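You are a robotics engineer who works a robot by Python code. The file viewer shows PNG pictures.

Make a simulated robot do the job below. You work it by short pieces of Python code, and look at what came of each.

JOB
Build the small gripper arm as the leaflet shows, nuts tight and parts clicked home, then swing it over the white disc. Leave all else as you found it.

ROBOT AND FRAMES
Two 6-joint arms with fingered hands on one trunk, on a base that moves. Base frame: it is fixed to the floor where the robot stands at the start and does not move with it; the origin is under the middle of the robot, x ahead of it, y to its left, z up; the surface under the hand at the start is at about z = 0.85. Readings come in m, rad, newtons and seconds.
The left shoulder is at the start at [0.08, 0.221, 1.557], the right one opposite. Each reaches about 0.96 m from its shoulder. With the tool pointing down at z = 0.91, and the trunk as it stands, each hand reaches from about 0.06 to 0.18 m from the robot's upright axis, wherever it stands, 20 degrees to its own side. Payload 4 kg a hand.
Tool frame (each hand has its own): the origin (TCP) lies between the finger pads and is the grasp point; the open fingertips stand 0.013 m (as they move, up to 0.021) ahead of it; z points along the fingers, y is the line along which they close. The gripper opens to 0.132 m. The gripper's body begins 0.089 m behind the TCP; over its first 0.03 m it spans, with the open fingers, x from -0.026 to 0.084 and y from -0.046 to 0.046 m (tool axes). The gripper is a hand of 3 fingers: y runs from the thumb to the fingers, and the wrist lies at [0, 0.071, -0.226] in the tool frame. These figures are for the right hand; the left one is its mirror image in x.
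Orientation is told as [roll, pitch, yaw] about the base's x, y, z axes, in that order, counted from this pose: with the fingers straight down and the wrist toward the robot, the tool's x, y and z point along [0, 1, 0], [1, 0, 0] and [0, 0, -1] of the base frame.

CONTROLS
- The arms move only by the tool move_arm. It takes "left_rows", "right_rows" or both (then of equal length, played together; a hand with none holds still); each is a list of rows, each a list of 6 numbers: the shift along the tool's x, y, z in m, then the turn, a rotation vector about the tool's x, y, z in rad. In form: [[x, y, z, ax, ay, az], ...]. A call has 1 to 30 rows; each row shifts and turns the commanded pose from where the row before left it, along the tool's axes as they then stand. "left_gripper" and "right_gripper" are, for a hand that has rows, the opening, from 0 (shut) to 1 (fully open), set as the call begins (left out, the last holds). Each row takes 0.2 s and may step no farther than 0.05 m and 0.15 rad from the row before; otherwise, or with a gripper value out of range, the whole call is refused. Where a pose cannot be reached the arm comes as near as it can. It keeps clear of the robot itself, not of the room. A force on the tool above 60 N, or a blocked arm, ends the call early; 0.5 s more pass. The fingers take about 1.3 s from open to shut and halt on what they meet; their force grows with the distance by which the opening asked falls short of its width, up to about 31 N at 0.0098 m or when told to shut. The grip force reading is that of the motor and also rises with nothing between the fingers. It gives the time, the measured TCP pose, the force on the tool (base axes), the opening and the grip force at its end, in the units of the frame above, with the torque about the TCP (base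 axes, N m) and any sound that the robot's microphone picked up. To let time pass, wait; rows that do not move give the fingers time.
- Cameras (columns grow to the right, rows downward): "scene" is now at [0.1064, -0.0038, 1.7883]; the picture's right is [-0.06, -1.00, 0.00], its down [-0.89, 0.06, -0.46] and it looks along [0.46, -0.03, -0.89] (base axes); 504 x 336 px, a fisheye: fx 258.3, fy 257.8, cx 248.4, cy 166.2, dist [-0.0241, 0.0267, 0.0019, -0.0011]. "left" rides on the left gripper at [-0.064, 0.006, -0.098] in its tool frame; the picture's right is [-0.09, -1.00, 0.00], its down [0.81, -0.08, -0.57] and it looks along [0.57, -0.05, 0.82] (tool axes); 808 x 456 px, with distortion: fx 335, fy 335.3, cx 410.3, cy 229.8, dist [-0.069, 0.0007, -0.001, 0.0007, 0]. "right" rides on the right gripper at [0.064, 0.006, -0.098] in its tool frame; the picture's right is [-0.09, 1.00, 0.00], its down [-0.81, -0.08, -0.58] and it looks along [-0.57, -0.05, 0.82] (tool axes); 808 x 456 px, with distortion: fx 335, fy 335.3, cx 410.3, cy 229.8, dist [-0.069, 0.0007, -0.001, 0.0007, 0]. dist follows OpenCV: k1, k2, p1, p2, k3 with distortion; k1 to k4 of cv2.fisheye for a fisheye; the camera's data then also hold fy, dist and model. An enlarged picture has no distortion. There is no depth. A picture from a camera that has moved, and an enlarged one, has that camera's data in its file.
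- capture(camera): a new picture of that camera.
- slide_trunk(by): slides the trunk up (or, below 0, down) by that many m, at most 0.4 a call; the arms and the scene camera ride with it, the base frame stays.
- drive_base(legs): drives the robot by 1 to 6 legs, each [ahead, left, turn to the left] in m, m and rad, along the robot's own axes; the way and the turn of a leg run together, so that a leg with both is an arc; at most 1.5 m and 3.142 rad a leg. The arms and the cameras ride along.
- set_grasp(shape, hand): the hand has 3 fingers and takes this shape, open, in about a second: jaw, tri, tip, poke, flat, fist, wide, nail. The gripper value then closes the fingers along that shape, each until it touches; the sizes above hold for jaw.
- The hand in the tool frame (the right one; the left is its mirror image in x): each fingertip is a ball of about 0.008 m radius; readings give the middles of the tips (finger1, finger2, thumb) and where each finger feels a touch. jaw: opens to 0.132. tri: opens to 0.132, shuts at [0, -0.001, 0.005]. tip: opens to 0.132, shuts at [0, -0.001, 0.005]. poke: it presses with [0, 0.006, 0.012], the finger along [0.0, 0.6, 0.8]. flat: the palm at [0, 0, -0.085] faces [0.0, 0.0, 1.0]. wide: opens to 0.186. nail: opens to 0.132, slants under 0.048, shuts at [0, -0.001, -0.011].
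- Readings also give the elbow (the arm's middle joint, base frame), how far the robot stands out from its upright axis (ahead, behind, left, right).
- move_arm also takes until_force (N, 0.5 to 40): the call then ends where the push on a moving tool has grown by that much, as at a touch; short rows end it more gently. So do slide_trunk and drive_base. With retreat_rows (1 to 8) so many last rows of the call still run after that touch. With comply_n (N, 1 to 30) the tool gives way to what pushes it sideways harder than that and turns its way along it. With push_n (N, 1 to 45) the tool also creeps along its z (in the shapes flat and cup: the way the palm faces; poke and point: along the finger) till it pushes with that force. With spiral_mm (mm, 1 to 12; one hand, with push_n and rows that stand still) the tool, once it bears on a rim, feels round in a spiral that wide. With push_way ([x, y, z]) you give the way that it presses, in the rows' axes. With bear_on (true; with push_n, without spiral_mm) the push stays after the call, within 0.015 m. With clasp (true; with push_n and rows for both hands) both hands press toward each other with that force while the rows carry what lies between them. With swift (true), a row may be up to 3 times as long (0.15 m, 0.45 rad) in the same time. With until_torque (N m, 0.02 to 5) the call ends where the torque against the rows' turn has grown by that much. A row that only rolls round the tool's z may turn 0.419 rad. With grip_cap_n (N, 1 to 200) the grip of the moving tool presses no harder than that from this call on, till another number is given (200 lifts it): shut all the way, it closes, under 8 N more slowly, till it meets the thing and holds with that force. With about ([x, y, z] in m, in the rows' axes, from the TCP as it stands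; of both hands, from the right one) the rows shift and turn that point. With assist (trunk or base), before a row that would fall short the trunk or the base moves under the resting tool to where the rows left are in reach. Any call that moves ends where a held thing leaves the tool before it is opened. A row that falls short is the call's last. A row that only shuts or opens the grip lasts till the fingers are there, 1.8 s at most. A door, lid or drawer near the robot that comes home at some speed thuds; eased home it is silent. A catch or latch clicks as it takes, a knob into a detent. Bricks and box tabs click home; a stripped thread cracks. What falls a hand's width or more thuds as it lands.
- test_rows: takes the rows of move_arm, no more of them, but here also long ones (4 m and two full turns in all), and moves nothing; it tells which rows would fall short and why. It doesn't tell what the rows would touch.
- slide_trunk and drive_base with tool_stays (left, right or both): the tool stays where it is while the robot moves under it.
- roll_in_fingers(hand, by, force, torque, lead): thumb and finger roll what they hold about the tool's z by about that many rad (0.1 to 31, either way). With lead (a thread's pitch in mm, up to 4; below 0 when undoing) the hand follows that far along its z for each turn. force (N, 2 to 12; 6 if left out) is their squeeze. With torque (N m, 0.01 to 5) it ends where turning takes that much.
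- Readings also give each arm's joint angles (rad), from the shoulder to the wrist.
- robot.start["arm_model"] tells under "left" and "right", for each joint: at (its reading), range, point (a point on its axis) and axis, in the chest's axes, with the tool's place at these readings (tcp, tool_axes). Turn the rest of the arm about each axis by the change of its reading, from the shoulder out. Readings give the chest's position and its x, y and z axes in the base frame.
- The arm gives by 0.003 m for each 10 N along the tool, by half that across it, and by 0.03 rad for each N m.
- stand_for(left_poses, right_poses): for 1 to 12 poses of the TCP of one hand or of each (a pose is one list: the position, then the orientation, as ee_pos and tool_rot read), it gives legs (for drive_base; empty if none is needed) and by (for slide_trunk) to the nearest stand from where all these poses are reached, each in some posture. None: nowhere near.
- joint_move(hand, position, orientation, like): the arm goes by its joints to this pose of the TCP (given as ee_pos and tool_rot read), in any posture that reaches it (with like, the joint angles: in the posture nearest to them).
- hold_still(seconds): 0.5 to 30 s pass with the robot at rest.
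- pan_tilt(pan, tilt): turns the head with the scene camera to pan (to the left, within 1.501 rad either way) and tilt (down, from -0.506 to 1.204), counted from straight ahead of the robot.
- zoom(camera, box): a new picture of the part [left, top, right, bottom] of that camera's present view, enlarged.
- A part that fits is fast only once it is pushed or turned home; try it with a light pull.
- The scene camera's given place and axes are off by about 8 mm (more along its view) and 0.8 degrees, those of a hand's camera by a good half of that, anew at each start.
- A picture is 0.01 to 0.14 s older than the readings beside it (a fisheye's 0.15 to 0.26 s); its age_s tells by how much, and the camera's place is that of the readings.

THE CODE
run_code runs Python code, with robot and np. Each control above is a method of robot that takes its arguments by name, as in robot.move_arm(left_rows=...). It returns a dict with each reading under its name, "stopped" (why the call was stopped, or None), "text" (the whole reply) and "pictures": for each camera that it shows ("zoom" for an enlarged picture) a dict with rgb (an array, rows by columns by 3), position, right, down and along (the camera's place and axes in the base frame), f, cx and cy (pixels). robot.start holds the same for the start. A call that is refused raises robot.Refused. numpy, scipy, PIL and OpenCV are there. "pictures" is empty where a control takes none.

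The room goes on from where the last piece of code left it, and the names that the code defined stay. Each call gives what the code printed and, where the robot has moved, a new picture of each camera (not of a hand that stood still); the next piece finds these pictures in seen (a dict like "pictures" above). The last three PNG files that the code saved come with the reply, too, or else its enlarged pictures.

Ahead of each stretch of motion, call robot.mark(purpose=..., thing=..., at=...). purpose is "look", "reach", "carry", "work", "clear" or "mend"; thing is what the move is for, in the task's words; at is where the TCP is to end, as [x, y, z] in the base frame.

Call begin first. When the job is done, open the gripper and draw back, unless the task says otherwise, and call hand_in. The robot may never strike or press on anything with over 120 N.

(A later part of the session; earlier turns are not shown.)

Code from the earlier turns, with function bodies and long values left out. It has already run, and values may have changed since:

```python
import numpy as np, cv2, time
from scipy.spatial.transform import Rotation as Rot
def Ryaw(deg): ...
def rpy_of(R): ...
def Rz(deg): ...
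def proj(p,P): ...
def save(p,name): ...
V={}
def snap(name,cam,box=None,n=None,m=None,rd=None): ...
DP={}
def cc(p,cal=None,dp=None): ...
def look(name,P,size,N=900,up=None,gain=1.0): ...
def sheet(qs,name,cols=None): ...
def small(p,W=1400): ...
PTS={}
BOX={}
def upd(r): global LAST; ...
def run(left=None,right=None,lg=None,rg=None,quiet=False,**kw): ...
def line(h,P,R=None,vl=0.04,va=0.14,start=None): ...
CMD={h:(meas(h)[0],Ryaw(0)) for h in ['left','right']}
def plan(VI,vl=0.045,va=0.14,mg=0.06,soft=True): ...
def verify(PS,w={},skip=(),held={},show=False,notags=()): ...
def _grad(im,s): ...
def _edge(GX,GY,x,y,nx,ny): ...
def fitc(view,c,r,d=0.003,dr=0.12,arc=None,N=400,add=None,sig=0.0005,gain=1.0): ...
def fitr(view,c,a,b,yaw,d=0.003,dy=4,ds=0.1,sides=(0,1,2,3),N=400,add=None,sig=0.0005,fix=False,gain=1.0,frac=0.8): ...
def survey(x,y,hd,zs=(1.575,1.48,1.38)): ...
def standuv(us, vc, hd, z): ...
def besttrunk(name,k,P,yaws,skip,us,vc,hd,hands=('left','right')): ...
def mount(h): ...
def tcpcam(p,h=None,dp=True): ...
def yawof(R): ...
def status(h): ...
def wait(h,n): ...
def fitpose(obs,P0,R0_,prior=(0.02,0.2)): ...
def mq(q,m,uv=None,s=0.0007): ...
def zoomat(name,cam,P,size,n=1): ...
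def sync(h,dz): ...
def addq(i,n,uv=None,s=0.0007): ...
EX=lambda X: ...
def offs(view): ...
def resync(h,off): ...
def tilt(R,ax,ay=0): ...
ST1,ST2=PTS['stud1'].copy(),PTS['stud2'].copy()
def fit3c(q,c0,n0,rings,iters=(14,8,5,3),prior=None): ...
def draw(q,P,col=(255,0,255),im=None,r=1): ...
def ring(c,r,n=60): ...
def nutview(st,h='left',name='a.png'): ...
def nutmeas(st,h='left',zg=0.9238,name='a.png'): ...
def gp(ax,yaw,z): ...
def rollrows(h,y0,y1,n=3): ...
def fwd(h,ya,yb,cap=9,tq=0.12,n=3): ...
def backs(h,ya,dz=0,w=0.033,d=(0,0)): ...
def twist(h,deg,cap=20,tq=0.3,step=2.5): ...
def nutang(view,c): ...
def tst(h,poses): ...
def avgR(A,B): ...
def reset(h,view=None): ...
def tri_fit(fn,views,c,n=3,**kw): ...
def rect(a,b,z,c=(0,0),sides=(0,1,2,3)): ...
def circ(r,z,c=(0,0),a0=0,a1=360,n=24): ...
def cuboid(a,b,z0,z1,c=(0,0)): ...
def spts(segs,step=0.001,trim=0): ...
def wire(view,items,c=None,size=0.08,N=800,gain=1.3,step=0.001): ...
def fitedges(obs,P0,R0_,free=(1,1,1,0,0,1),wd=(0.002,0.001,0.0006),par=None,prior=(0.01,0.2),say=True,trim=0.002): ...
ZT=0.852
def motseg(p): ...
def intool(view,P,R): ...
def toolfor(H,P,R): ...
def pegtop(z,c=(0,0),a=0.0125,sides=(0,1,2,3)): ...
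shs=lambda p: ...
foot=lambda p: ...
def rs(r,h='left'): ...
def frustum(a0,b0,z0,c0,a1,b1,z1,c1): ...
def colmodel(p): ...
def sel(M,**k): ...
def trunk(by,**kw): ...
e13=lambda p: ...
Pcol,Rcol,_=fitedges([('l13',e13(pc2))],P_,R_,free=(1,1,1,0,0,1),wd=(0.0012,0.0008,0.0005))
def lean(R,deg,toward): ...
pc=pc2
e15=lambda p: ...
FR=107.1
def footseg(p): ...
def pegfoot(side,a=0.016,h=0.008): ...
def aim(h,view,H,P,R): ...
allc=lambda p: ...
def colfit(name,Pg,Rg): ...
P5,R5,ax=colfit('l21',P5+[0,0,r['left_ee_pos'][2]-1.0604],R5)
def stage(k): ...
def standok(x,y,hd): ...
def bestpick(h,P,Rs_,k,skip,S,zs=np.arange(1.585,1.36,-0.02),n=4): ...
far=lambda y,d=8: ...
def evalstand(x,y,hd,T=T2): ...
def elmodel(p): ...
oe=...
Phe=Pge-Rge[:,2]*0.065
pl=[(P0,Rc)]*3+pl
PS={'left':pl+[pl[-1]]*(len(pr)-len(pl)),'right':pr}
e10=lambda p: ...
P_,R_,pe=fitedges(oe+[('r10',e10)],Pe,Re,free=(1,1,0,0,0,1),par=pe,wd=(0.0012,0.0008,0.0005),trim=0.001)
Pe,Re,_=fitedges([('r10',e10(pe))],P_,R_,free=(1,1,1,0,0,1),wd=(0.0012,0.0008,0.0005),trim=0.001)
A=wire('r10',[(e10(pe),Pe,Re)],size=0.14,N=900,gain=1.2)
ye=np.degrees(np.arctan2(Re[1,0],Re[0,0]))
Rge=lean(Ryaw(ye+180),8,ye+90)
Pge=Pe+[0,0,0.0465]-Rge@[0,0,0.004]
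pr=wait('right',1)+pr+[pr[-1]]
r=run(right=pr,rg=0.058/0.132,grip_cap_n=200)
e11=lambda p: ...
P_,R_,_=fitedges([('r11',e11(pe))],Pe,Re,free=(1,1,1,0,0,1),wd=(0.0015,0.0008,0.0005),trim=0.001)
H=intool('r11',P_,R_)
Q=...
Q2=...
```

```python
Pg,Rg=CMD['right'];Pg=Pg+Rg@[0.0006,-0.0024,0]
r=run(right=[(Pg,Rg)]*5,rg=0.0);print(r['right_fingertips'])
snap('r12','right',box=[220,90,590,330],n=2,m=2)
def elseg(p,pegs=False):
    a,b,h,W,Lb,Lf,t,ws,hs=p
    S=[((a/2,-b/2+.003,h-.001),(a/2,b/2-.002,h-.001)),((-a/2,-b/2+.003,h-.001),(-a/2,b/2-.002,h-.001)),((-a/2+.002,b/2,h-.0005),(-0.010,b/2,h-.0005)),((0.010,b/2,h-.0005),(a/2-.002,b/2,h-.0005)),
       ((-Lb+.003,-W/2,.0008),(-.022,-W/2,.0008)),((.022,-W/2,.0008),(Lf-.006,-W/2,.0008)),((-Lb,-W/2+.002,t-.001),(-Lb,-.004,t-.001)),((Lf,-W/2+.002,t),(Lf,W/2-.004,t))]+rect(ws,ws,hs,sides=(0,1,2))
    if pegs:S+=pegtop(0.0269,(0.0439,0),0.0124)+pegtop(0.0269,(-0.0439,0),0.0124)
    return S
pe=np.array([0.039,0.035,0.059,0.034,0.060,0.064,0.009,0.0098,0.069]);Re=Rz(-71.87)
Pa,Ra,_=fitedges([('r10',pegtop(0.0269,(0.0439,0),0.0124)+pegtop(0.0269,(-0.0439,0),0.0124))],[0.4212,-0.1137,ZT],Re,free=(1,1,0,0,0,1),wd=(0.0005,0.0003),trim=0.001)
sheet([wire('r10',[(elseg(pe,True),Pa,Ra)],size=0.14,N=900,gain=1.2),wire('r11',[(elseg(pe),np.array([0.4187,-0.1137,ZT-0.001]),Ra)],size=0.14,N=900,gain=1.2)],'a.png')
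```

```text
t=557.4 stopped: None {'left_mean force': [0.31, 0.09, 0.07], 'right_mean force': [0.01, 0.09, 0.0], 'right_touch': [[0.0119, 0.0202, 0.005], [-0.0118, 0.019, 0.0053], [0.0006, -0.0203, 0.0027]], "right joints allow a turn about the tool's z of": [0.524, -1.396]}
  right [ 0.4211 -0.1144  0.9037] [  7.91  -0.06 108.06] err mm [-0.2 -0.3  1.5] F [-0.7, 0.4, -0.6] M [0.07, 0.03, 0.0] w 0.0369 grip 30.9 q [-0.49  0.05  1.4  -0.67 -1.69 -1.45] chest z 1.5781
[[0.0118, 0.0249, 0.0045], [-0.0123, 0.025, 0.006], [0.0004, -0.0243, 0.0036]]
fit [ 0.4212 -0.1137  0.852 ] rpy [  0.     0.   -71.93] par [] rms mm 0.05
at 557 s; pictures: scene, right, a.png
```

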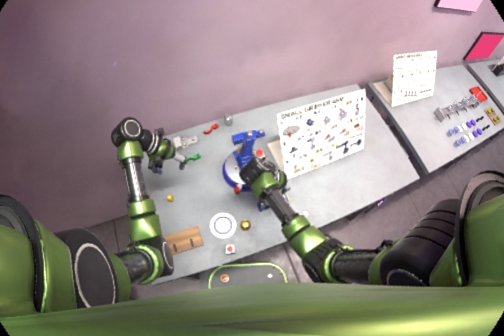

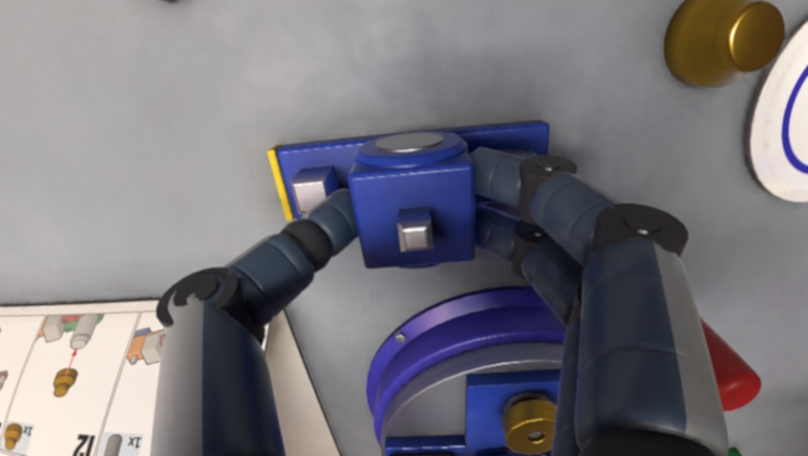

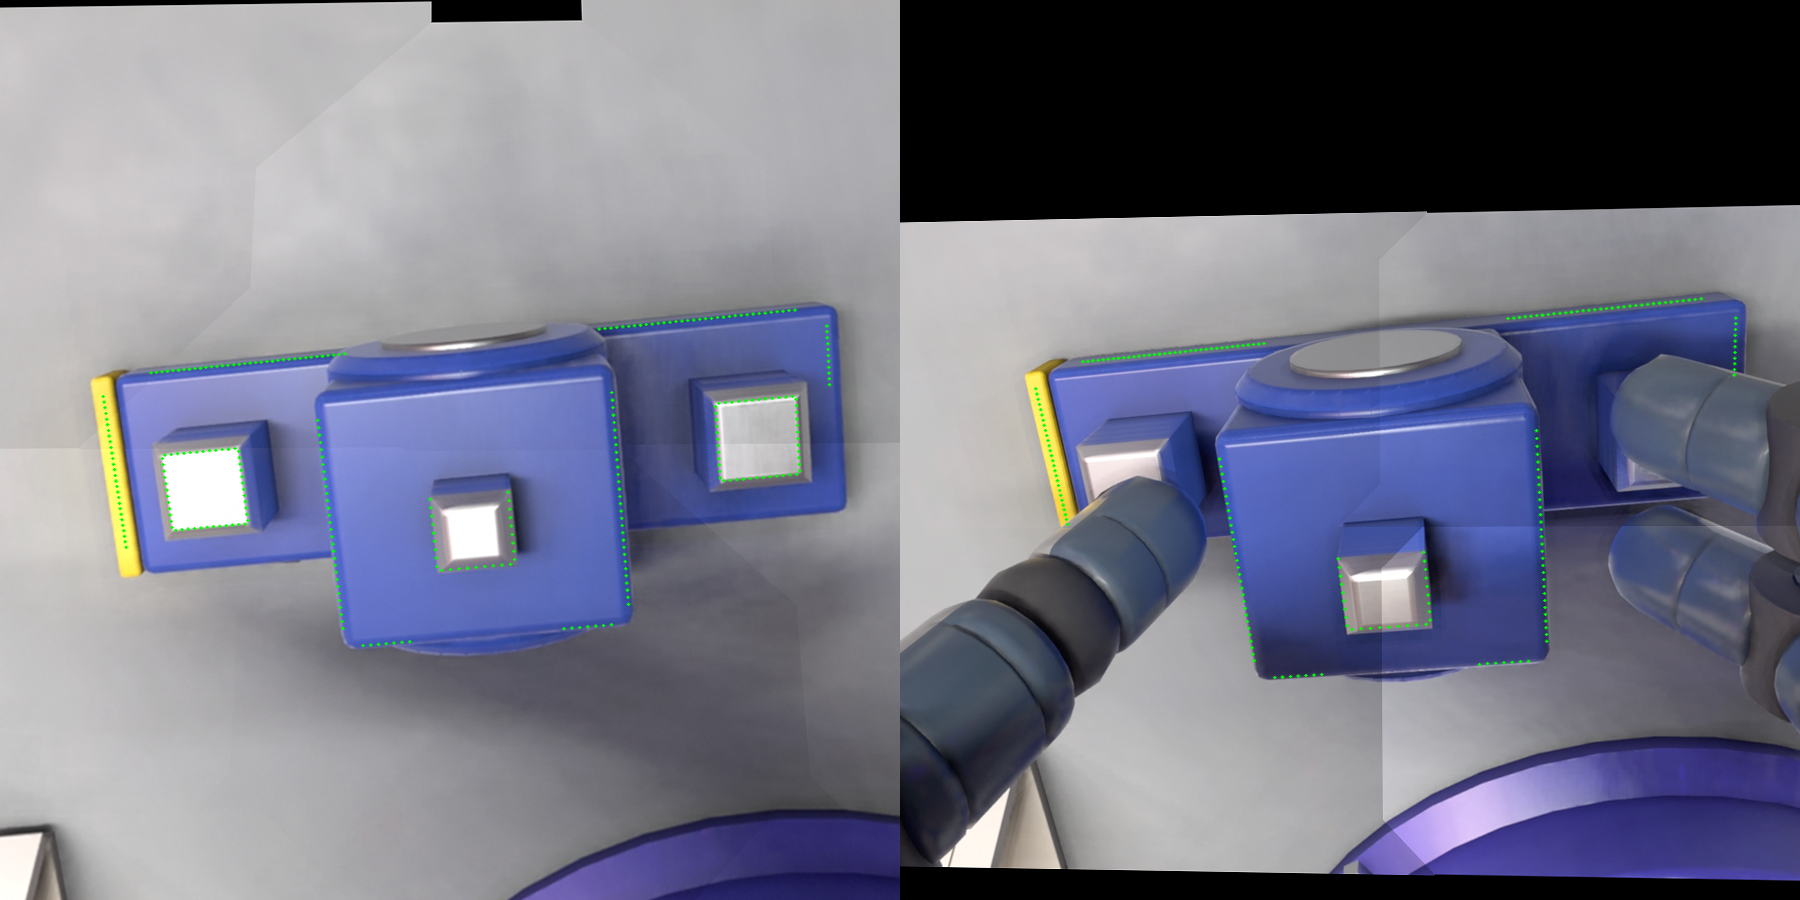

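```python
def joint(views,P0,R0_,par,n=2,wd=(0.0008,0.0005),trim=0.001,free0=(1,1,0,0,0,1)):
    """shape from several pictures of a part at rest; later pictures are shifted to agree with the first"""
    P,R=np.array(P0,float),R0_
    for it in range(n):
        P,R,_=fitedges([(views[0][0],views[0][1](par))],P,R,free=free0,wd=wd,trim=trim,say=False)
        for v,f in views[1:]:
            p,r,_=fitedges([(v,f(par))],P,R,free=(1,1,1,0,0,0),wd=wd,trim=trim,say=False,prior=(0.001,0.01));DP[v]=DP.get(v,np.zeros(6))+np.r_[0,0,0,P-p]
        P,R,par=fitedges(views,P,R,free=free0,par=par,wd=wd,trim=trim,say=it==n-1)
    print({v:(DP[v][3:]*1000).round(1) for v,f in views[1:]});return P,R,par
DP['r11']=np.r_[0,0,0,0.0025,0,0.001]
pe=np.array([0.0397,0.0357,0.059,0.036,0.062,0.066,0.009,0.0098,0.0695])
Pa,Ra,pe=joint([('r10',lambda p:elseg(p,True)),('r11',elseg)],Pa,Ra,pe)
H=intool('r11',Pa,Ra);Pt,Rt=tcpcam('r12')
P_,R_,_=fitedges([('r12',elseg(pe))],Pt+Rt@(H[0]+[-0.0006,0.0028,0]),Rt@H[1],free=(1,1,1,1,1,1),wd=(0.0015,0.0008,0.0005),trim=0.001)
HE=intool('r12',P_,R_);print(HE[0])
sheet([wire('r11',[(elseg(pe),Pa,Ra)],size=0.14,N=800,gain=1.2),wire('r12',[(elseg(pe),P_,R_)],size=0.14,N=800,gain=1.2)],'a.png')
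BOX.pop('elbow',None);CT=P5+R5@[pc[10],0,pc[8]];print('column top',CT,Rz(-FR)@(CT-ax))
Pp,Rp=toolfor(HE,np.r_[CT[:2],CT[2]+0.045],Rz(FR));print(Pp,np.degrees(rpy_of(Rp)))
Pc,Rc=CMD['right']
pr=plan({'right':[(Pc+[-0.003,0,0.04],Rc),(np.array([0.385,-0.125,0.99]),Ryaw(70)),(np.array([0.375,-0.14,1.02]),Ryaw(10)),(np.array([0.41,-0.12,1.10]),Ryaw(-45)),(np.array([0.50,-0.06,1.19]),lean(Ryaw(-70),8,197)),(Pp,Rp)]},va=0.13)['right'];pr+=[pr[-1]]
heldE=[(HE[0]+HE[1]@[x,y,0.008],0.009) for x in(-.055,-.02,.02,.058) for y in(-.01,.01)]
verify({'right':pr},w={'right':0.04},skip=(),held={'right':heldE},show=True)
```

```text
fit [ 0.4211 -0.1135  0.852 ] rpy [  0.     0.   -72.03] par [39.89 36.4  58.75 35.63 61.75 66.11  8.7  10.14 70.43] rms mm 0.07
{'r11': array([2.5, 0.1, 1.7])}
fit [ 0.4204 -0.112   0.8503] rpy [  0.1    1.23 -72.65] par [] rms mm 0.08
[-0.007   0.0017  0.0515]
column top [ 0.5754 -0.028   1.1   ] [-0.0154  0.0005  0.1625]
[ 0.575  -0.0275  1.197 ] [  7.9585   1.1624 -72.1155]
0 [ 0.4208 -0.1141  0.911 ] [  8.   0. 108.] [-0.48  0.06  1.41 -0.67 -1.71 -1.47] True 0.3 (0.0068, 'table', 'held')
1 [ 0.4188 -0.1142  0.9376] [  8.   0. 108.] [-0.49  0.04  1.51 -0.68 -1.77 -1.52] True 0.24 (0.0334, 'table', 'held')
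2 [ 0.4094 -0.1157  0.9634] [  6.   0. 103.] [-0.49  0.01  1.62 -0.68 -1.87 -1.48] True 0.13 (0.0514, 'lid', 'held')
3 [ 0.4027 -0.1176  0.9723] [ 4. -0. 96.] [-0.48 -0.01  1.67 -0.66 -1.94 -1.38] True 0.06 (0.0567, 'lid', 'held')
4 [ 0.4102 -0.1153  0.9769] [-0. -1. 90.] [-0.48 -0.03  1.71 -0.64 -1.95 -1.26] True 0.06 (0.0668, 'white', 'held')
5 [ 0.4194 -0.1126  0.9807] [-5. -3. 85.] [-0.47 -0.03  1.73 -0.62 -1.95 -1.14] True 0.06 (0.0643, 'turntable', 'held')
6 [ 0.4305 -0.1098  0.9846] [-8. -6. 79.] [-0.46 -0.04  1.75 -0.59 -1.95 -1.02] True 0.06 (0.0548, 'studs', 'held')
7 [ 0.444  -0.1075  0.9891] [-11.  -9.  74.] [-0.44 -0.03  1.76 -0.54 -1.95 -0.91] True 0.06 (0.0467, 'studs', 'held')
8 [ 0.4559 -0.1064  0.9926] [-12. -13.  68.] [-0.42 -0.02  1.76 -0.49 -1.95 -0.8 ] True 0.06 (0.045, 'studs', 'held')
9 [ 0.4658 -0.1058  0.9954] [-13. -16.  61.] [-0.39 -0.01  1.76 -0.43 -1.95 -0.69] True 0.06 (0.0321, 'm_sh', 'held')
10 [ 0.4741 -0.1058  0.9979] [-13. -20.  55.] [-0.37 -0.01  1.76 -0.37 -1.95 -0.58] True 0.06 (0.0241, 'm_sh', 'held')
11 [ 0.4811 -0.1059  1.0002] [-11. -23.  48.] [-0.35 -0.01  1.77 -0.3  -1.95 -0.47] True 0.06 (0.0207, 'm_col', 'held')
12 [ 0.4868 -0.1061  1.0027] [-10. -26.  41.] [-0.33 -0.    1.77 -0.23 -1.95 -0.36] True 0.06 (0.0157, 'm_col', 'held')
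13 [ 0.4914 -0.1062  1.0054] [ -7. -28.  33.] [-0.31 -0.    1.78 -0.16 -1.95 -0.24] True 0.06 (0.0129, 'm_col', 'held')
14 [ 0.4949 -0.1063  1.0084] [ -4. -30.  25.] [-0.29 -0.    1.78 -0.08 -1.95 -0.13] True 0.06 (0.0162, 'm_col', 'held')
15 [ 0.4973 -0.1061  1.0118] [ -0. -31.  17.] [-0.27 -0.    1.79 -0.01 -1.95 -0.02] True 0.06 (0.0226, 'm_col', 'held')
16 [ 0.4988 -0.1056  1.0158] [  3. -31.   8.] [-0.25 -0.    1.8   0.07 -1.95  0.1 ] True 0.06 (0.0298, 'm_col', 'held')
17 [ 0.4995 -0.1047  1.0203] [  7. -31.  -1.] [-0.24 -0.    1.81  0.14 -1.95  0.22] True 0.06 (0.0315, 'leaflet', 'held')
18 [ 0.4996 -0.1035  1.0256] [ 11. -29.  -9.] [-0.22 -0.    1.83  0.22 -1.95  0.34] True 0.06 (0.0291, 'leaflet', 'held')
19 [ 0.4991 -0.1018  1.0317] [ 14. -27. -17.] [-0.21  0.    1.84  0.3  -1.95  0.46] True 0.06 (0.0295, 'leaflet', 'held')
20 [ 0.498  -0.0998  1.0387] [ 17. -24. -24.] [-0.19  0.01  1.85  0.38 -1.95  0.58] True 0.06 (0.0328, 'leaflet', 'held')
21 [ 0.4964 -0.0973  1.0468] [ 19. -21. -31.] [-0.18  0.01  1.87  0.46 -1.95  0.71] True 0.06 (0.0388, 'leaflet', 'held')
22 [ 0.4942 -0.0944  1.0562] [ 20. -17. -38.] [-0.17  0.02  1.88  0.53 -1.95  0.85] True 0.06 (0.0445, 'leaflet', 'held')
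23 [ 0.4916 -0.0911  1.0673] [ 20. -13. -44.] [-0.16  0.03  1.9   0.61 -1.95  0.99] True 0.06 (0.0513, 'm_col', 'held')
24 [ 0.4887 -0.0876  1.0803] [ 20.  -8. -50.] [-0.15  0.04  1.92  0.68 -1.95  1.13] True 0.06 (0.0538, 'm_col', 'held')
25 [ 0.4859 -0.0839  1.0959] [ 18.  -4. -56.] [-0.14  0.05  1.95  0.75 -1.95  1.29] True 0.06 (0.0568, 'm_col', 'held')
26 [ 0.4839 -0.0795  1.116 ] [ 16.  -1. -61.] [-0.13  0.08  1.98  0.81 -1.95  1.45] True 0.06 (0.0592, 'm_col', 'held')
27 [ 0.4883 -0.0689  1.153 ] [ 15.   3. -68.] [-0.14  0.13  2.02  0.86 -1.95  1.65] True 0.06 (0.0539, 'm_col', 'held')
28 [ 0.5063 -0.0536  1.1897] [ 14.   3. -73.] [-0.18  0.22  2.03  0.84 -1.95  1.82] True 0.06 (0.0506, 'm_colp', 'held')
29 [ 0.543  -0.0368  1.1985] [ 11.   2. -74.] [-0.22  0.34  1.88  0.81 -1.95  1.86] True 0.06 (0.0321, 'm_colp', 'held')
30 [ 0.5684 -0.0288  1.1982] [  9.   1. -73.] [-0.22  0.43  1.76  0.8  -1.95  1.84] True 0.06 (0.029, 'm_colp', 'held')
31 [ 0.5768 -0.0263  1.1975] [  8.   1. -72.] [-0.23  0.46  1.71  0.8  -1.95  1.83] True 0.06 (0.0281, 'm_colp', 'held')
32 [ 0.5768 -0.0263  1.1975] [  8.   1. -72.] [-0.23  0.46  1.71  0.8  -1.95  1.83] True 0.06 (0.0281, 'm_colp', 'held')
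right 33 rows; joint margin 0.06, largest joint step 0.20 bad [] clearance (0.0068, 'table', 'held', 0) end q [-0.23  0.46  1.71  0.8  -1.95  1.83]
arm to arm 0.1727 [(np.float64(0.0437), np.float64(0.1282))]
every row is in reach
right
at 557 s; pictures: scene, a.png
```

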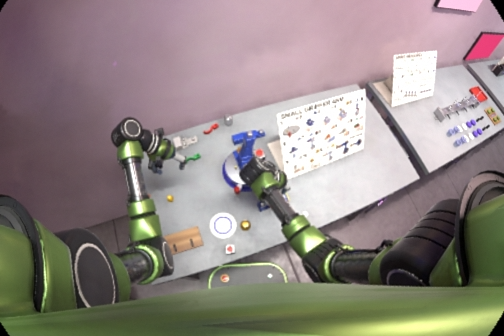

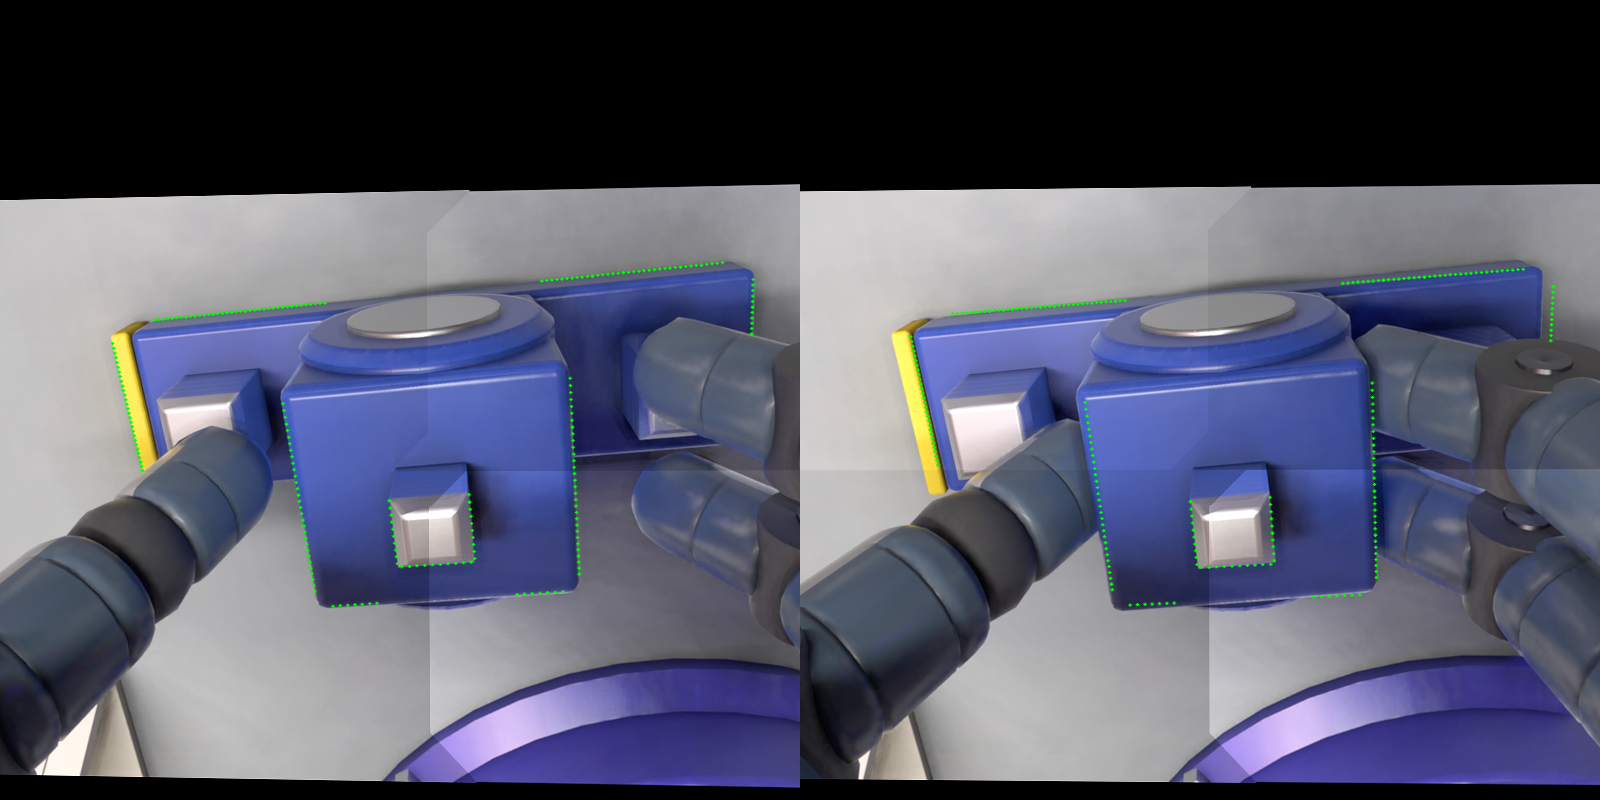

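```python
src='''
def coarse(view,segs,P0,R0_,d=0.003,st=0.0003,rots=None,dz=(0,)):
    """grid search of the pose for the strongest edges"""
    X,T=spts(segs,0.0012,0.001);Xw=X@R0_.T+P0;c=(Xw.max(0)+Xw.min(0))/2;size=2.2*np.linalg.norm(Xw-c,axis=1).max()+0.012+2*d
    q=look(view,c,size,900);p=cc(view);px=np.linalg.norm(c-p['position'])/p['f']/(size/900);GX,GY=_grad(q['rgb'],max(1.5,0.8*px));g=np.arange(-d,d+1e-9,st);O=np.array([(a,b,z) for a in g for b in g for z in dz]);best=(-1,)
    for rv in (rots if rots is not None else [np.zeros(3)]):
        Rd=Rot.from_rotvec(np.radians(rv)).as_matrix();Y=(Xw-c)@Rd.T+c;u=proj(q,Y);t=proj(q,Y+T@(Rd@R0_).T*0.001)-u;n=np.c_[-t[:,1],t[:,0]];n/=np.linalg.norm(n,axis=1)[:,None]
        U=proj(q,(Y[None]+O[:,None]).reshape(-1,3)).reshape(len(O),-1,2);sh=U.shape[:2]
        sc=np.sqrt(_edge(GX,GY,U[...,0],U[...,1],np.broadcast_to(n[:,0],sh),np.broadcast_to(n[:,1],sh))).mean(1);i=sc.argmax()
        if sc[i]>best[0]:best=(sc[i],Rd@(P0-c)+c+O[i],Rd@R0_)
    return best[1],best[2]
def ROTS(t=2,y=1,n=1): return [(a,b,c) for a in np.linspace(-t,t,2*n+1 if t else 1) for b in np.linspace(-t,t,2*n+1 if t else 1) for c in np.linspace(-y,y,3 if y else 1)]
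def locate(view,segs,P0,R0_,free=(1,1,1,1,1,1),d=0.003,rots=None,wd=(0.0008,0.0005,0.0004),say=True,dz=(0,)):
    P,R=coarse(view,segs,np.array(P0,float),R0_,d,rots=rots,dz=dz);P,R,_=fitedges([(view,segs)],P,R,free=free,wd=wd,trim=0.001,say=say);return P,R
'''
open('lib14.py','w').write(src);exec(src)
P_,R_=locate('r12',elseg(pe),Pa+[0,0,-0.001],Ra,rots=ROTS(1.5,0.5))
HE=intool('r12',P_,R_);print(HE[0])
save(wire('r12',[(elseg(pe),P_,R_)],size=0.14,N=900,gain=1.2),'a.png')
Pp,Rp=toolfor(HE,np.r_[CT[:2],CT[2]+0.04],Rz(FR));print(Pp,np.degrees(rpy_of(Rp)))
pr=plan({'right':[(Pc+[-0.005,0,0.035],Rc),(np.array([0.365,-0.135,0.98]),Ryaw(70)),(np.array([0.34,-0.16,1.0]),Ryaw(10)),(np.array([0.385,-0.135,1.085]),Ryaw(-48)),(np.array([0.49,-0.065,1.185]),lean(Ryaw(-71),8,197)),(Pp,Rp)]},va=0.13,vl=0.035)['right'];pr+=[pr[-1]]
heldE=[(HE[0]+HE[1]@[x,y,0.008],0.009) for x in(-.055,-.02,.02,.058) for y in(-.01,.01)]
verify({'right':pr},w={'right':0.04},skip=('table',),held={'right':heldE});print(pr[-1][0],np.degrees(rpy_of(pr[-1][1])))
```

```text
fit [ 0.4204 -0.112   0.8501] rpy [  0.04   1.2  -72.65] par [] rms mm 0.07
[-0.0071  0.0017  0.0517]
[ 0.575  -0.0274  1.1922] [  7.8986   1.1352 -72.1246]
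right 35 rows; joint margin 0.06, largest joint step 0.17 bad [] clearance (0.0234, 'm_colp', 'held', 33) end q [-0.23  0.45  1.7   0.8  -1.95  1.82]
arm to arm 0.1725 [(np.float64(0.0345), np.float64(0.1282))]
every row is in reach
right 
[ 0.5755 -0.0272  1.1923] [  7.9992   1.1811 -72.2048]
at 557 s; pictures: scene, a.png
```

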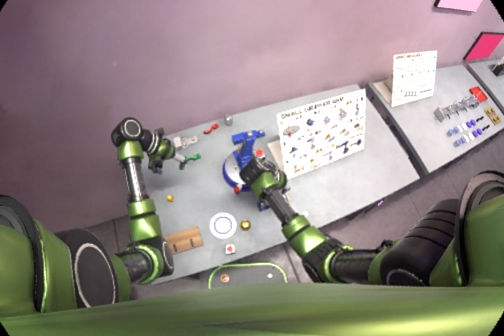

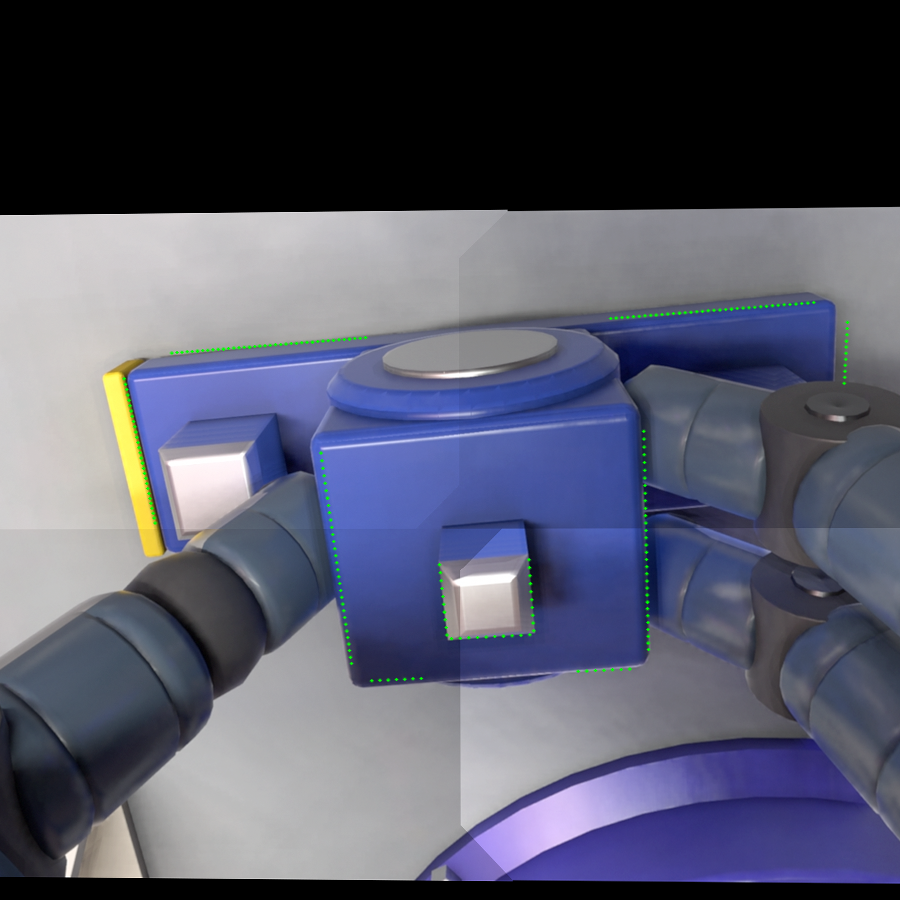

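```python
print(tcpcam('r12')[0],tcpcam('r11',dp=False)[0],tcpcam('r11')[0])
for pit in(-2,-1,0):
    Rg_=Ra@Rot.from_euler('y',pit,degrees=True).as_matrix()
    P_,R_=locate('r12',elseg(pe),np.array([0.4208,-0.1137,0.8505]),Rg_,d=0.002,dz=(-0.001,0,0.001))
    if pit==-1:Pk,Rk=P_,R_
save(wire('r12',[(elseg(pe),Pk,Rk)],size=0.14,N=900,gain=1.2),'a.png')
```

```text
[ 0.421  -0.1136  0.9023] [ 0.4193 -0.1111  0.9012] [ 0.4217 -0.111   0.9029]
fit [ 0.4198 -0.1141  0.8519] rpy [ -0.13  -1.65 -71.98] par [] rms mm 0.04
fit [ 0.4198 -0.1144  0.852 ] rpy [ -0.1   -0.63 -71.76] par [] rms mm 0.04
fit [ 0.4198 -0.1144  0.852 ] rpy [ -0.11  -0.62 -71.74] par [] rms mm 0.04
at 557 s; pictures: a.png
```

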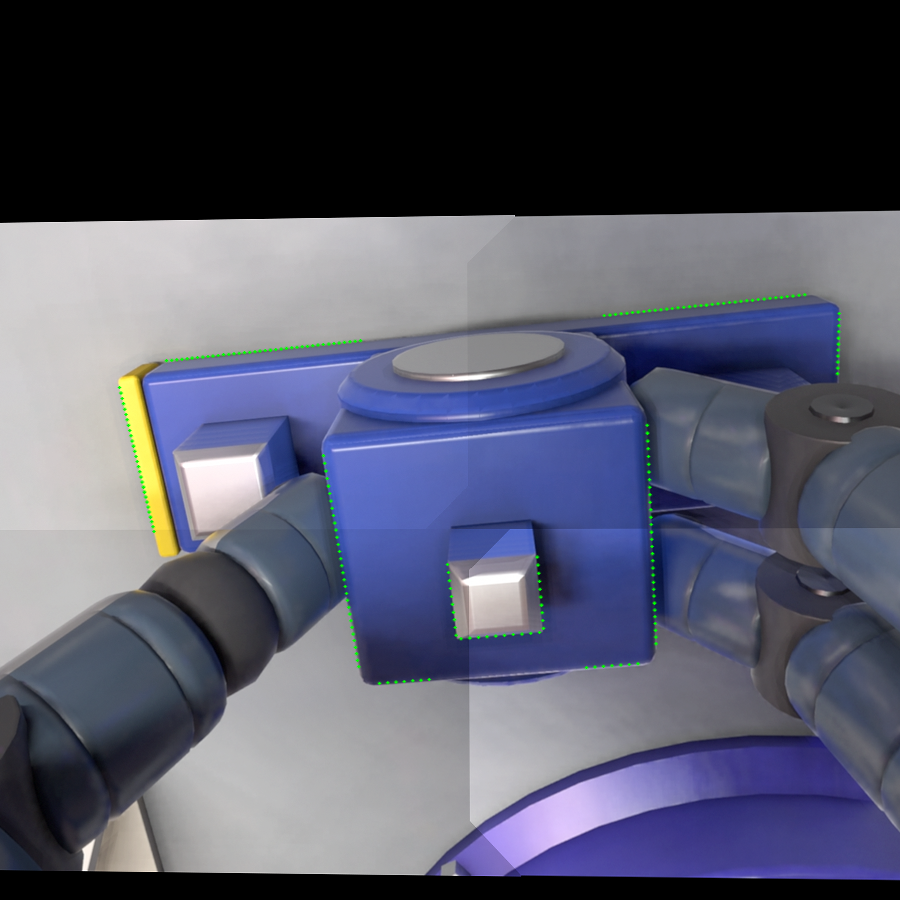

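```python
HE=intool('r12',Pk,Rk);print(HE[0])
Pp,Rp=toolfor(HE,np.r_[CT[:2],CT[2]+0.04],Rz(FR));print(Pp,np.degrees(rpy_of(Rp)))
pr=plan({'right':[(Pc+[-0.005,0,0.035],Rc),(np.array([0.365,-0.135,0.98]),Ryaw(70)),(np.array([0.34,-0.16,1.0]),Ryaw(10)),(np.array([0.385,-0.135,1.085]),Ryaw(-48)),(np.array([0.49,-0.065,1.185]),lean(Ryaw(-71),8,197)),(Pp,Rp)]},va=0.13,vl=0.035,mg=0.05)['right'];pr+=[pr[-1]]
verify({'right':pr},w={'right':0.04},skip=('table',),held={'right':heldE})
robot.mark(purpose='carry',thing='elbow',at=[0.575,-0.028,1.152])
r=run(right=pr);print(r['right_fingertips']);status('right')
snap('r13','right',box=[220,0,590,330],n=2,m=3)
Pt,Rt=tcpcam('r13');P_,R_=locate('r13',elseg(pe),Pt+Rt@HE[0],Rt@HE[1],d=0.0015,rots=ROTS(1,0),dz=(-0.001,0,0.001));H=intool('r13',P_,R_);print(H[0],np.degrees(Rot.from_matrix(H[1]@HE[1].T).as_rotvec()))
save(wire('r13',[(elseg(pe),P_,R_),(sel(colmodel(pc),top=[3],waist=[3],uv=[0,3],lv=[0,3],foot=[3]),P5,R5,(255,0,255))],c=P_,size=0.15,N=1200,gain=1.3),'a.png')
```

```text
[-0.0056 -0.0004  0.05  ]
[ 0.5741 -0.0282  1.1903] [  7.7443  -0.6983 -73.0103]
right 35 rows; joint margin 0.05, largest joint step 0.17 bad [] clearance (0.0203, 'm_colp', 'held', 32) end q [-0.24  0.45  1.71  0.76 -1.95  1.83]
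arm to arm 0.1725 [(np.float64(0.0344), np.float64(0.1279))]
every row is in reach
right 
t=561.6 stopped: None {'right_touch': [[0.0125, 0.0197, 0.0044], [-0.0116, 0.0198, 0.0052], [-0.0004, -0.0191, 0.0024]], "right joints allow a turn about the tool's z of": [2.618, -3.142]}
  right [ 0.4518 -0.1341  0.9991] [  5.33 -27.73   0.17] err mm [-1.  -0.6  2. ] F [-0.4, 0.9, -0.2] M [-0.03, -0.02, 0.01] w 0.0369 grip 30.8 q [-0.19 -0.12  1.89  0.12 -1.96  0.17] chest z 1.5781
t=565.5 stopped: None {'right_touch': [[0.0119, 0.0208, 0.0053], [-0.0119, 0.0214, 0.0051], [0.0002, -0.0185, 0.0035]], "right joints allow a turn about the tool's z of": [1.222, 0.0]}
  right [ 0.5732 -0.0275  1.1935] [  7.91  -0.46 -72.94] err mm [-0.9  0.7  3.2] F [-0.3, 0.5, -0.9] M [0.01, -0.01, 0.01] w 0.0367 grip 30.7 q [-0.24  0.43  1.74  0.77 -1.96  1.84] chest z 1.578
[[0.0118, 0.0249, 0.0045], [-0.0123, 0.025, 0.006], [0.0004, -0.0243, 0.0036]]
right cam tcp [ 0.5747 -0.0265  1.192 ] [  7.92  -0.49 -72.97] | read [ 0.5732 -0.0275  1.1935] [  7.91  -0.46 -72.94] | cmd [ 0.5741 -0.0282  1.1903] [  7.74  -0.7  -73.01] | cam-cmd [0.6 1.7 1.7] read-cmd [-0.9  0.7  3.2]
fit [ 0.5758 -0.0261  1.1417] rpy [  0.05  -0.52 107.26] par [] rms mm 0.04
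[-0.0058 -0.0006  0.05  ] [ 0.3205 -0.2295 -0.0695]
at 566 s; pictures: scene, right, a.png
```

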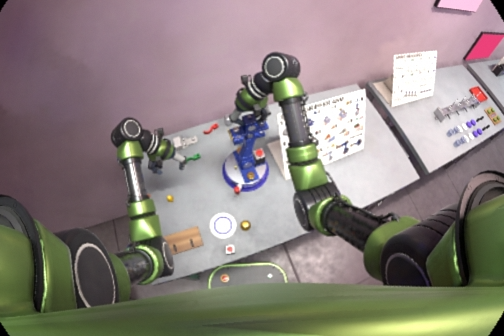

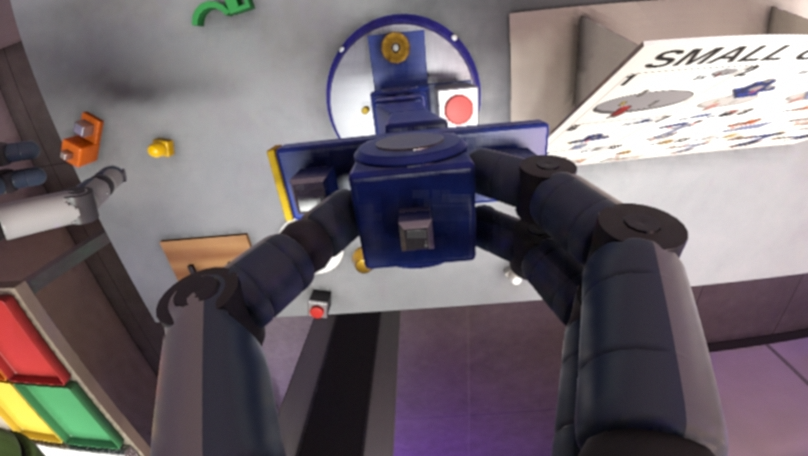

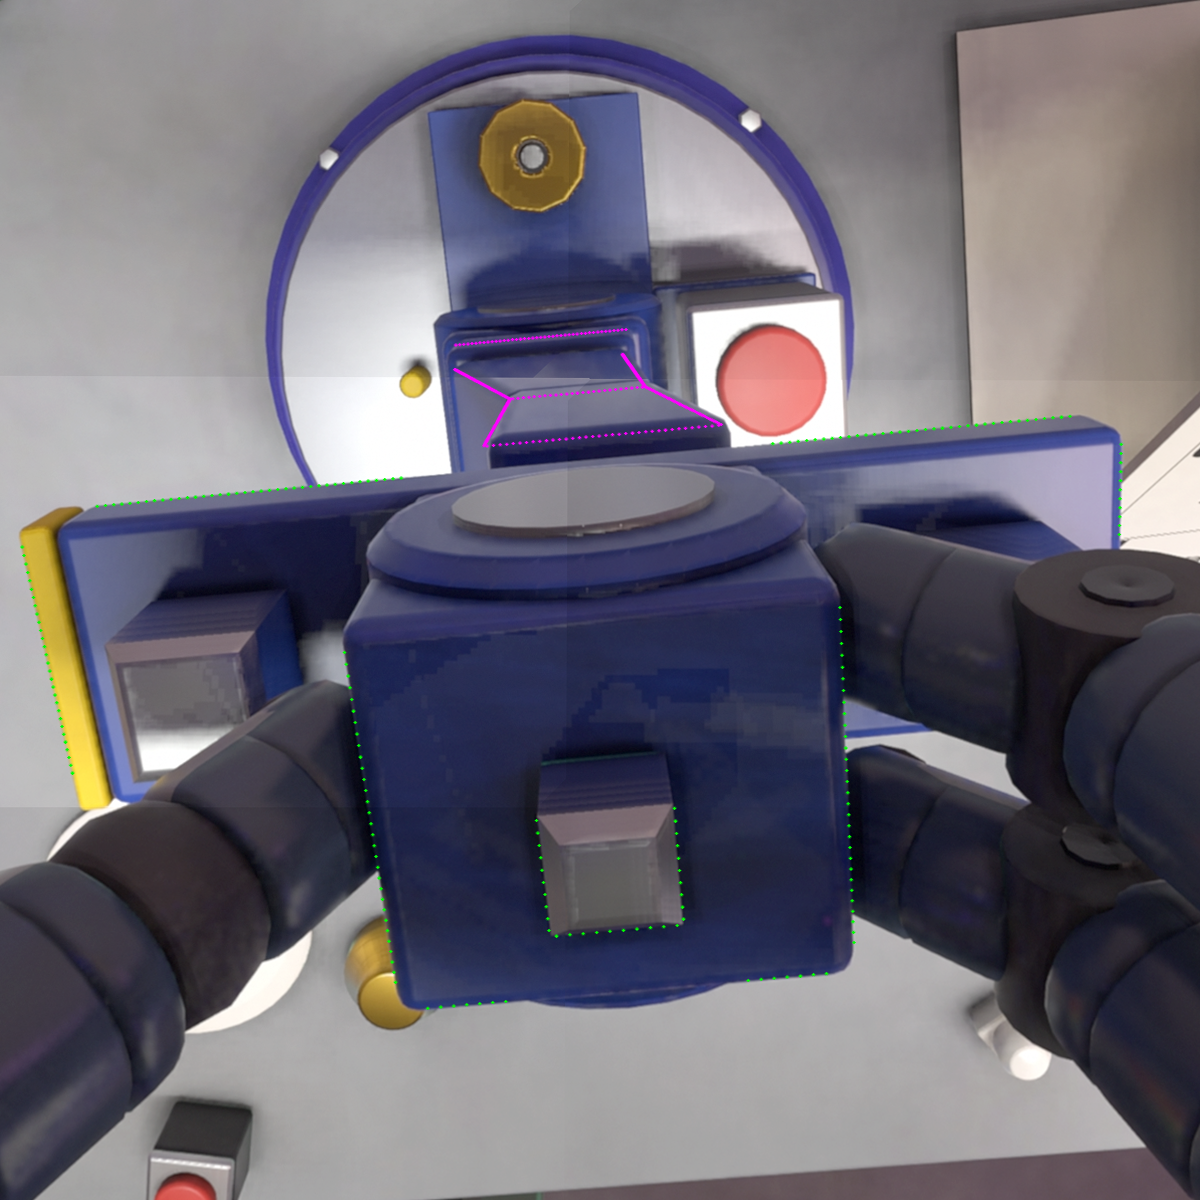

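```python
HE=H;Pel,Rel=P_,R_
ctop=lambda p:[((p[0]/2,-.012,-.001),(p[0]/2,-.005,-.001)),((-p[0]/2,-.012,-.001),(-p[0]/2,-.005,-.001))]
Pq,Rq,pq=fitedges([('r13',ctop)],CT+Rz(FR)@[-0.001,0,0],Rz(FR),free=(1,1,0,0,0,0),par=[0.0364],wd=(0.001,0.0005),trim=0)
qn=fitc('r13',ST1,0.003,d=0.002);qm=fitr('r13',np.r_[0.5875,-0.0668,0.9575],0.037,0.037,FR,d=0.002,ds=0.03,sides=(0,2,3))
a1=qn['c']+Rz(FR)@[-0.0008,0.0604,0];a2=qm['c']+Rz(FR)@[0.056,0,0];print(a1,a2,qm['yaw'],[(a+Rz(FR)@[-0.0154,0.0003,0])[:2] for a in(a1,a2)])
print('model axes, top minus elbow',Rz(-FR)@(Pq-Pel)*1000)
save(wire('r13',[(ctop(pq)+rect(pq[0],0.03,0,sides=(3,)),Pq,Rq)],c=CT,size=0.06,N=1000,gain=1.8,step=0.0007),'a.png')
```

```text
fit [ 0.5757 -0.0291  1.1   ] rpy [  0.    0.  107.1] par [37.] rms mm 0.06
[ 0.573  -0.0146  0.9174] [ 0.5725 -0.0148  0.9575] 107.27143719585061 [array([ 0.5773, -0.0294]), array([ 0.5767, -0.0296])]
model axes, top minus elbow [ -2.8377   1.0084 -41.65  ]
at 566 s; pictures: a.png
```

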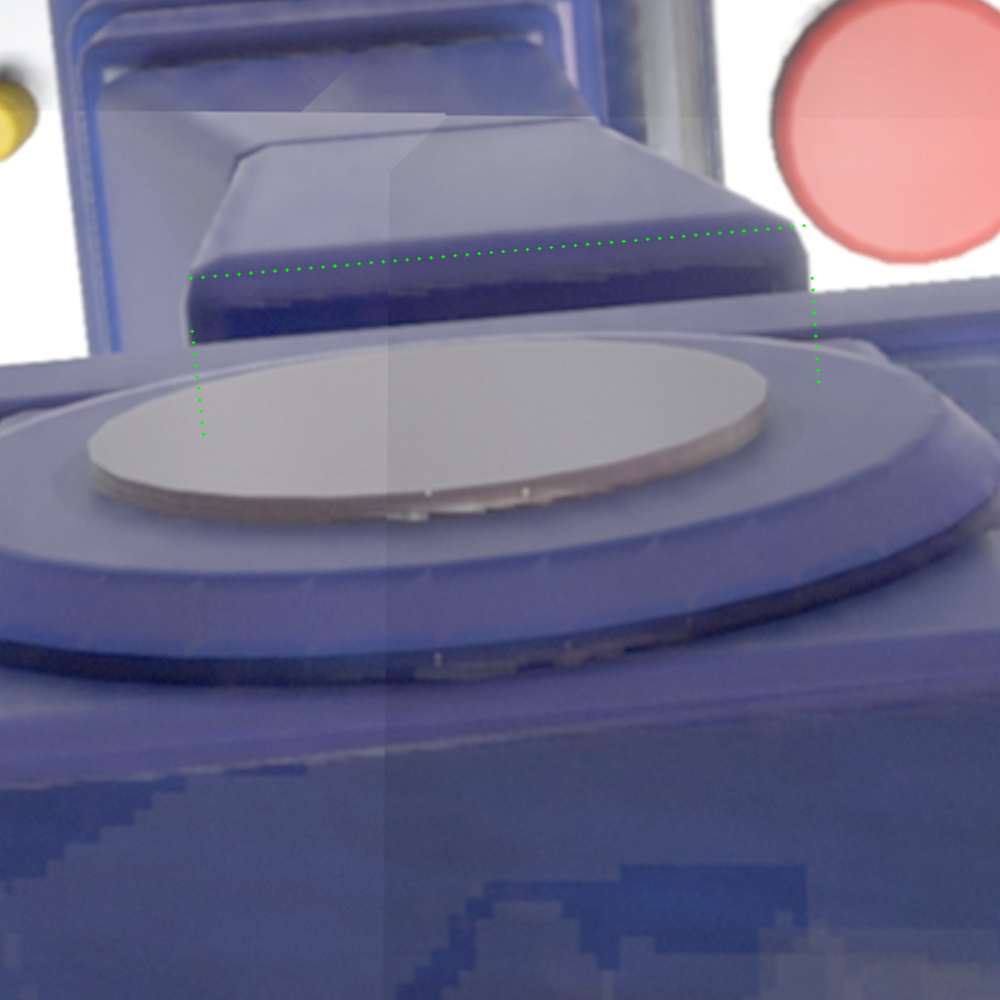

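```python
c_=Pcol+Rcol@[pc[10],0,pc[8]]
qa=fitr('l13',c_+[0,0,0.018],0.0122,0.0122,96.6,d=0.0012,ds=0.05);qb=fitr('l13',c_-[0,0,0.001],0.037,0.030,96.6,d=0.001,ds=0.03,sides=(0,1,2))
print(Rcol.T@(qa['c']-c_)*1000,qa['a'],qa['b'],Rcol.T@(qb['c']-c_)*1000,qb['a'],qb['b'])
sheet([cv2.resize(q['rgb'],(600,600)) for q in(qa,qb)],'a.png')
```

```text
[-0.4611 -0.0266 18.    ] 0.01195734733804915 0.012171749420358207 [ 0.0056 -0.6465 -1.    ] 0.037022268518224634 0.030000007150929115
at 566 s; pictures: a.png
```

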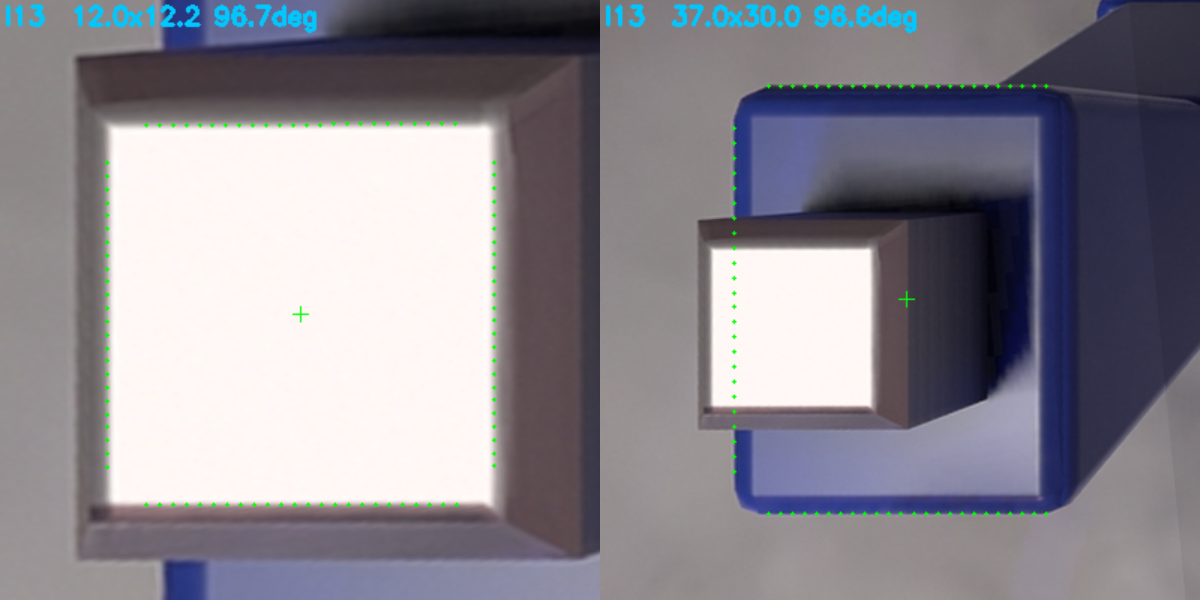

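```python
tg=np.array([0.5770,-0.0292,1.1222])
pz=aim('right','r13',HE,tg,Rz(107.2))
r=run(right=line('right',pz[0],pz[1],vl=0.008,va=0.02)+[pz],quiet=True);rs(r,'right')
def axisref(name,sides=(0,2,3)):
    qn=fitc(name,ST1,0.003,d=0.003);qm=fitr(name,np.r_[0.5875,-0.0668,0.9575],0.037,0.037,FR,d=0.003,ds=0.03,sides=sides)
    a1=qn['c']+Rz(FR)@[-0.0008,0.0604,0];a2=qm['c']+Rz(FR)@[0.056,0,0];print('axis',a1[:2],a2[:2],round(qm['yaw'],2));return (a1+a2)/2
def elfit(name):
    snap(name,'right',box=[250,0,570,290],n=2,m=2)
    Pt,Rt=tcpcam(name);P_,R_=locate(name,elseg(pe),Pt+Rt@HE[0],Rt@HE[1],d=0.0009);ax=axisref(name)
    t=np.r_[(ax+Rz(FR)@[-0.0151,0.0002,0])[:2],1.1];print('elbow minus peg, model axes mm',(Rz(-FR)@(P_-t)*1000).round(2));return P_,R_,t
P_,R_,t=elfit('r14')
save(wire('r14',[(elseg(pe),P_,R_),(sel(colmodel(pc),top=[3],waist=[3],uv=[0,3],lv=[0,3],foot=[3]),t-Rz(FR)@[pc[10]-0.0003,0,pc[8]],Rz(FR),(255,0,255))],c=P_,size=0.1,N=1100,gain=1.5),'a.png')
```

```text
t 566.7 z [0.5748, -0.0308, 1.1731] F [-0.2, 0.7, 0.0] mean None M [0.05, 0.0, 0.04] heard None 
fit [ 0.5752 -0.0311  1.123 ] rpy [  0.48   0.22 107.2 ] par [] rms mm 0.04
axis [ 0.5716 -0.0151] [ 0.5711 -0.0154] 107.16
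elbow minus peg, model axes mm [-1.23  0.74 22.99]
at 567 s; pictures: scene, right, a.png
```

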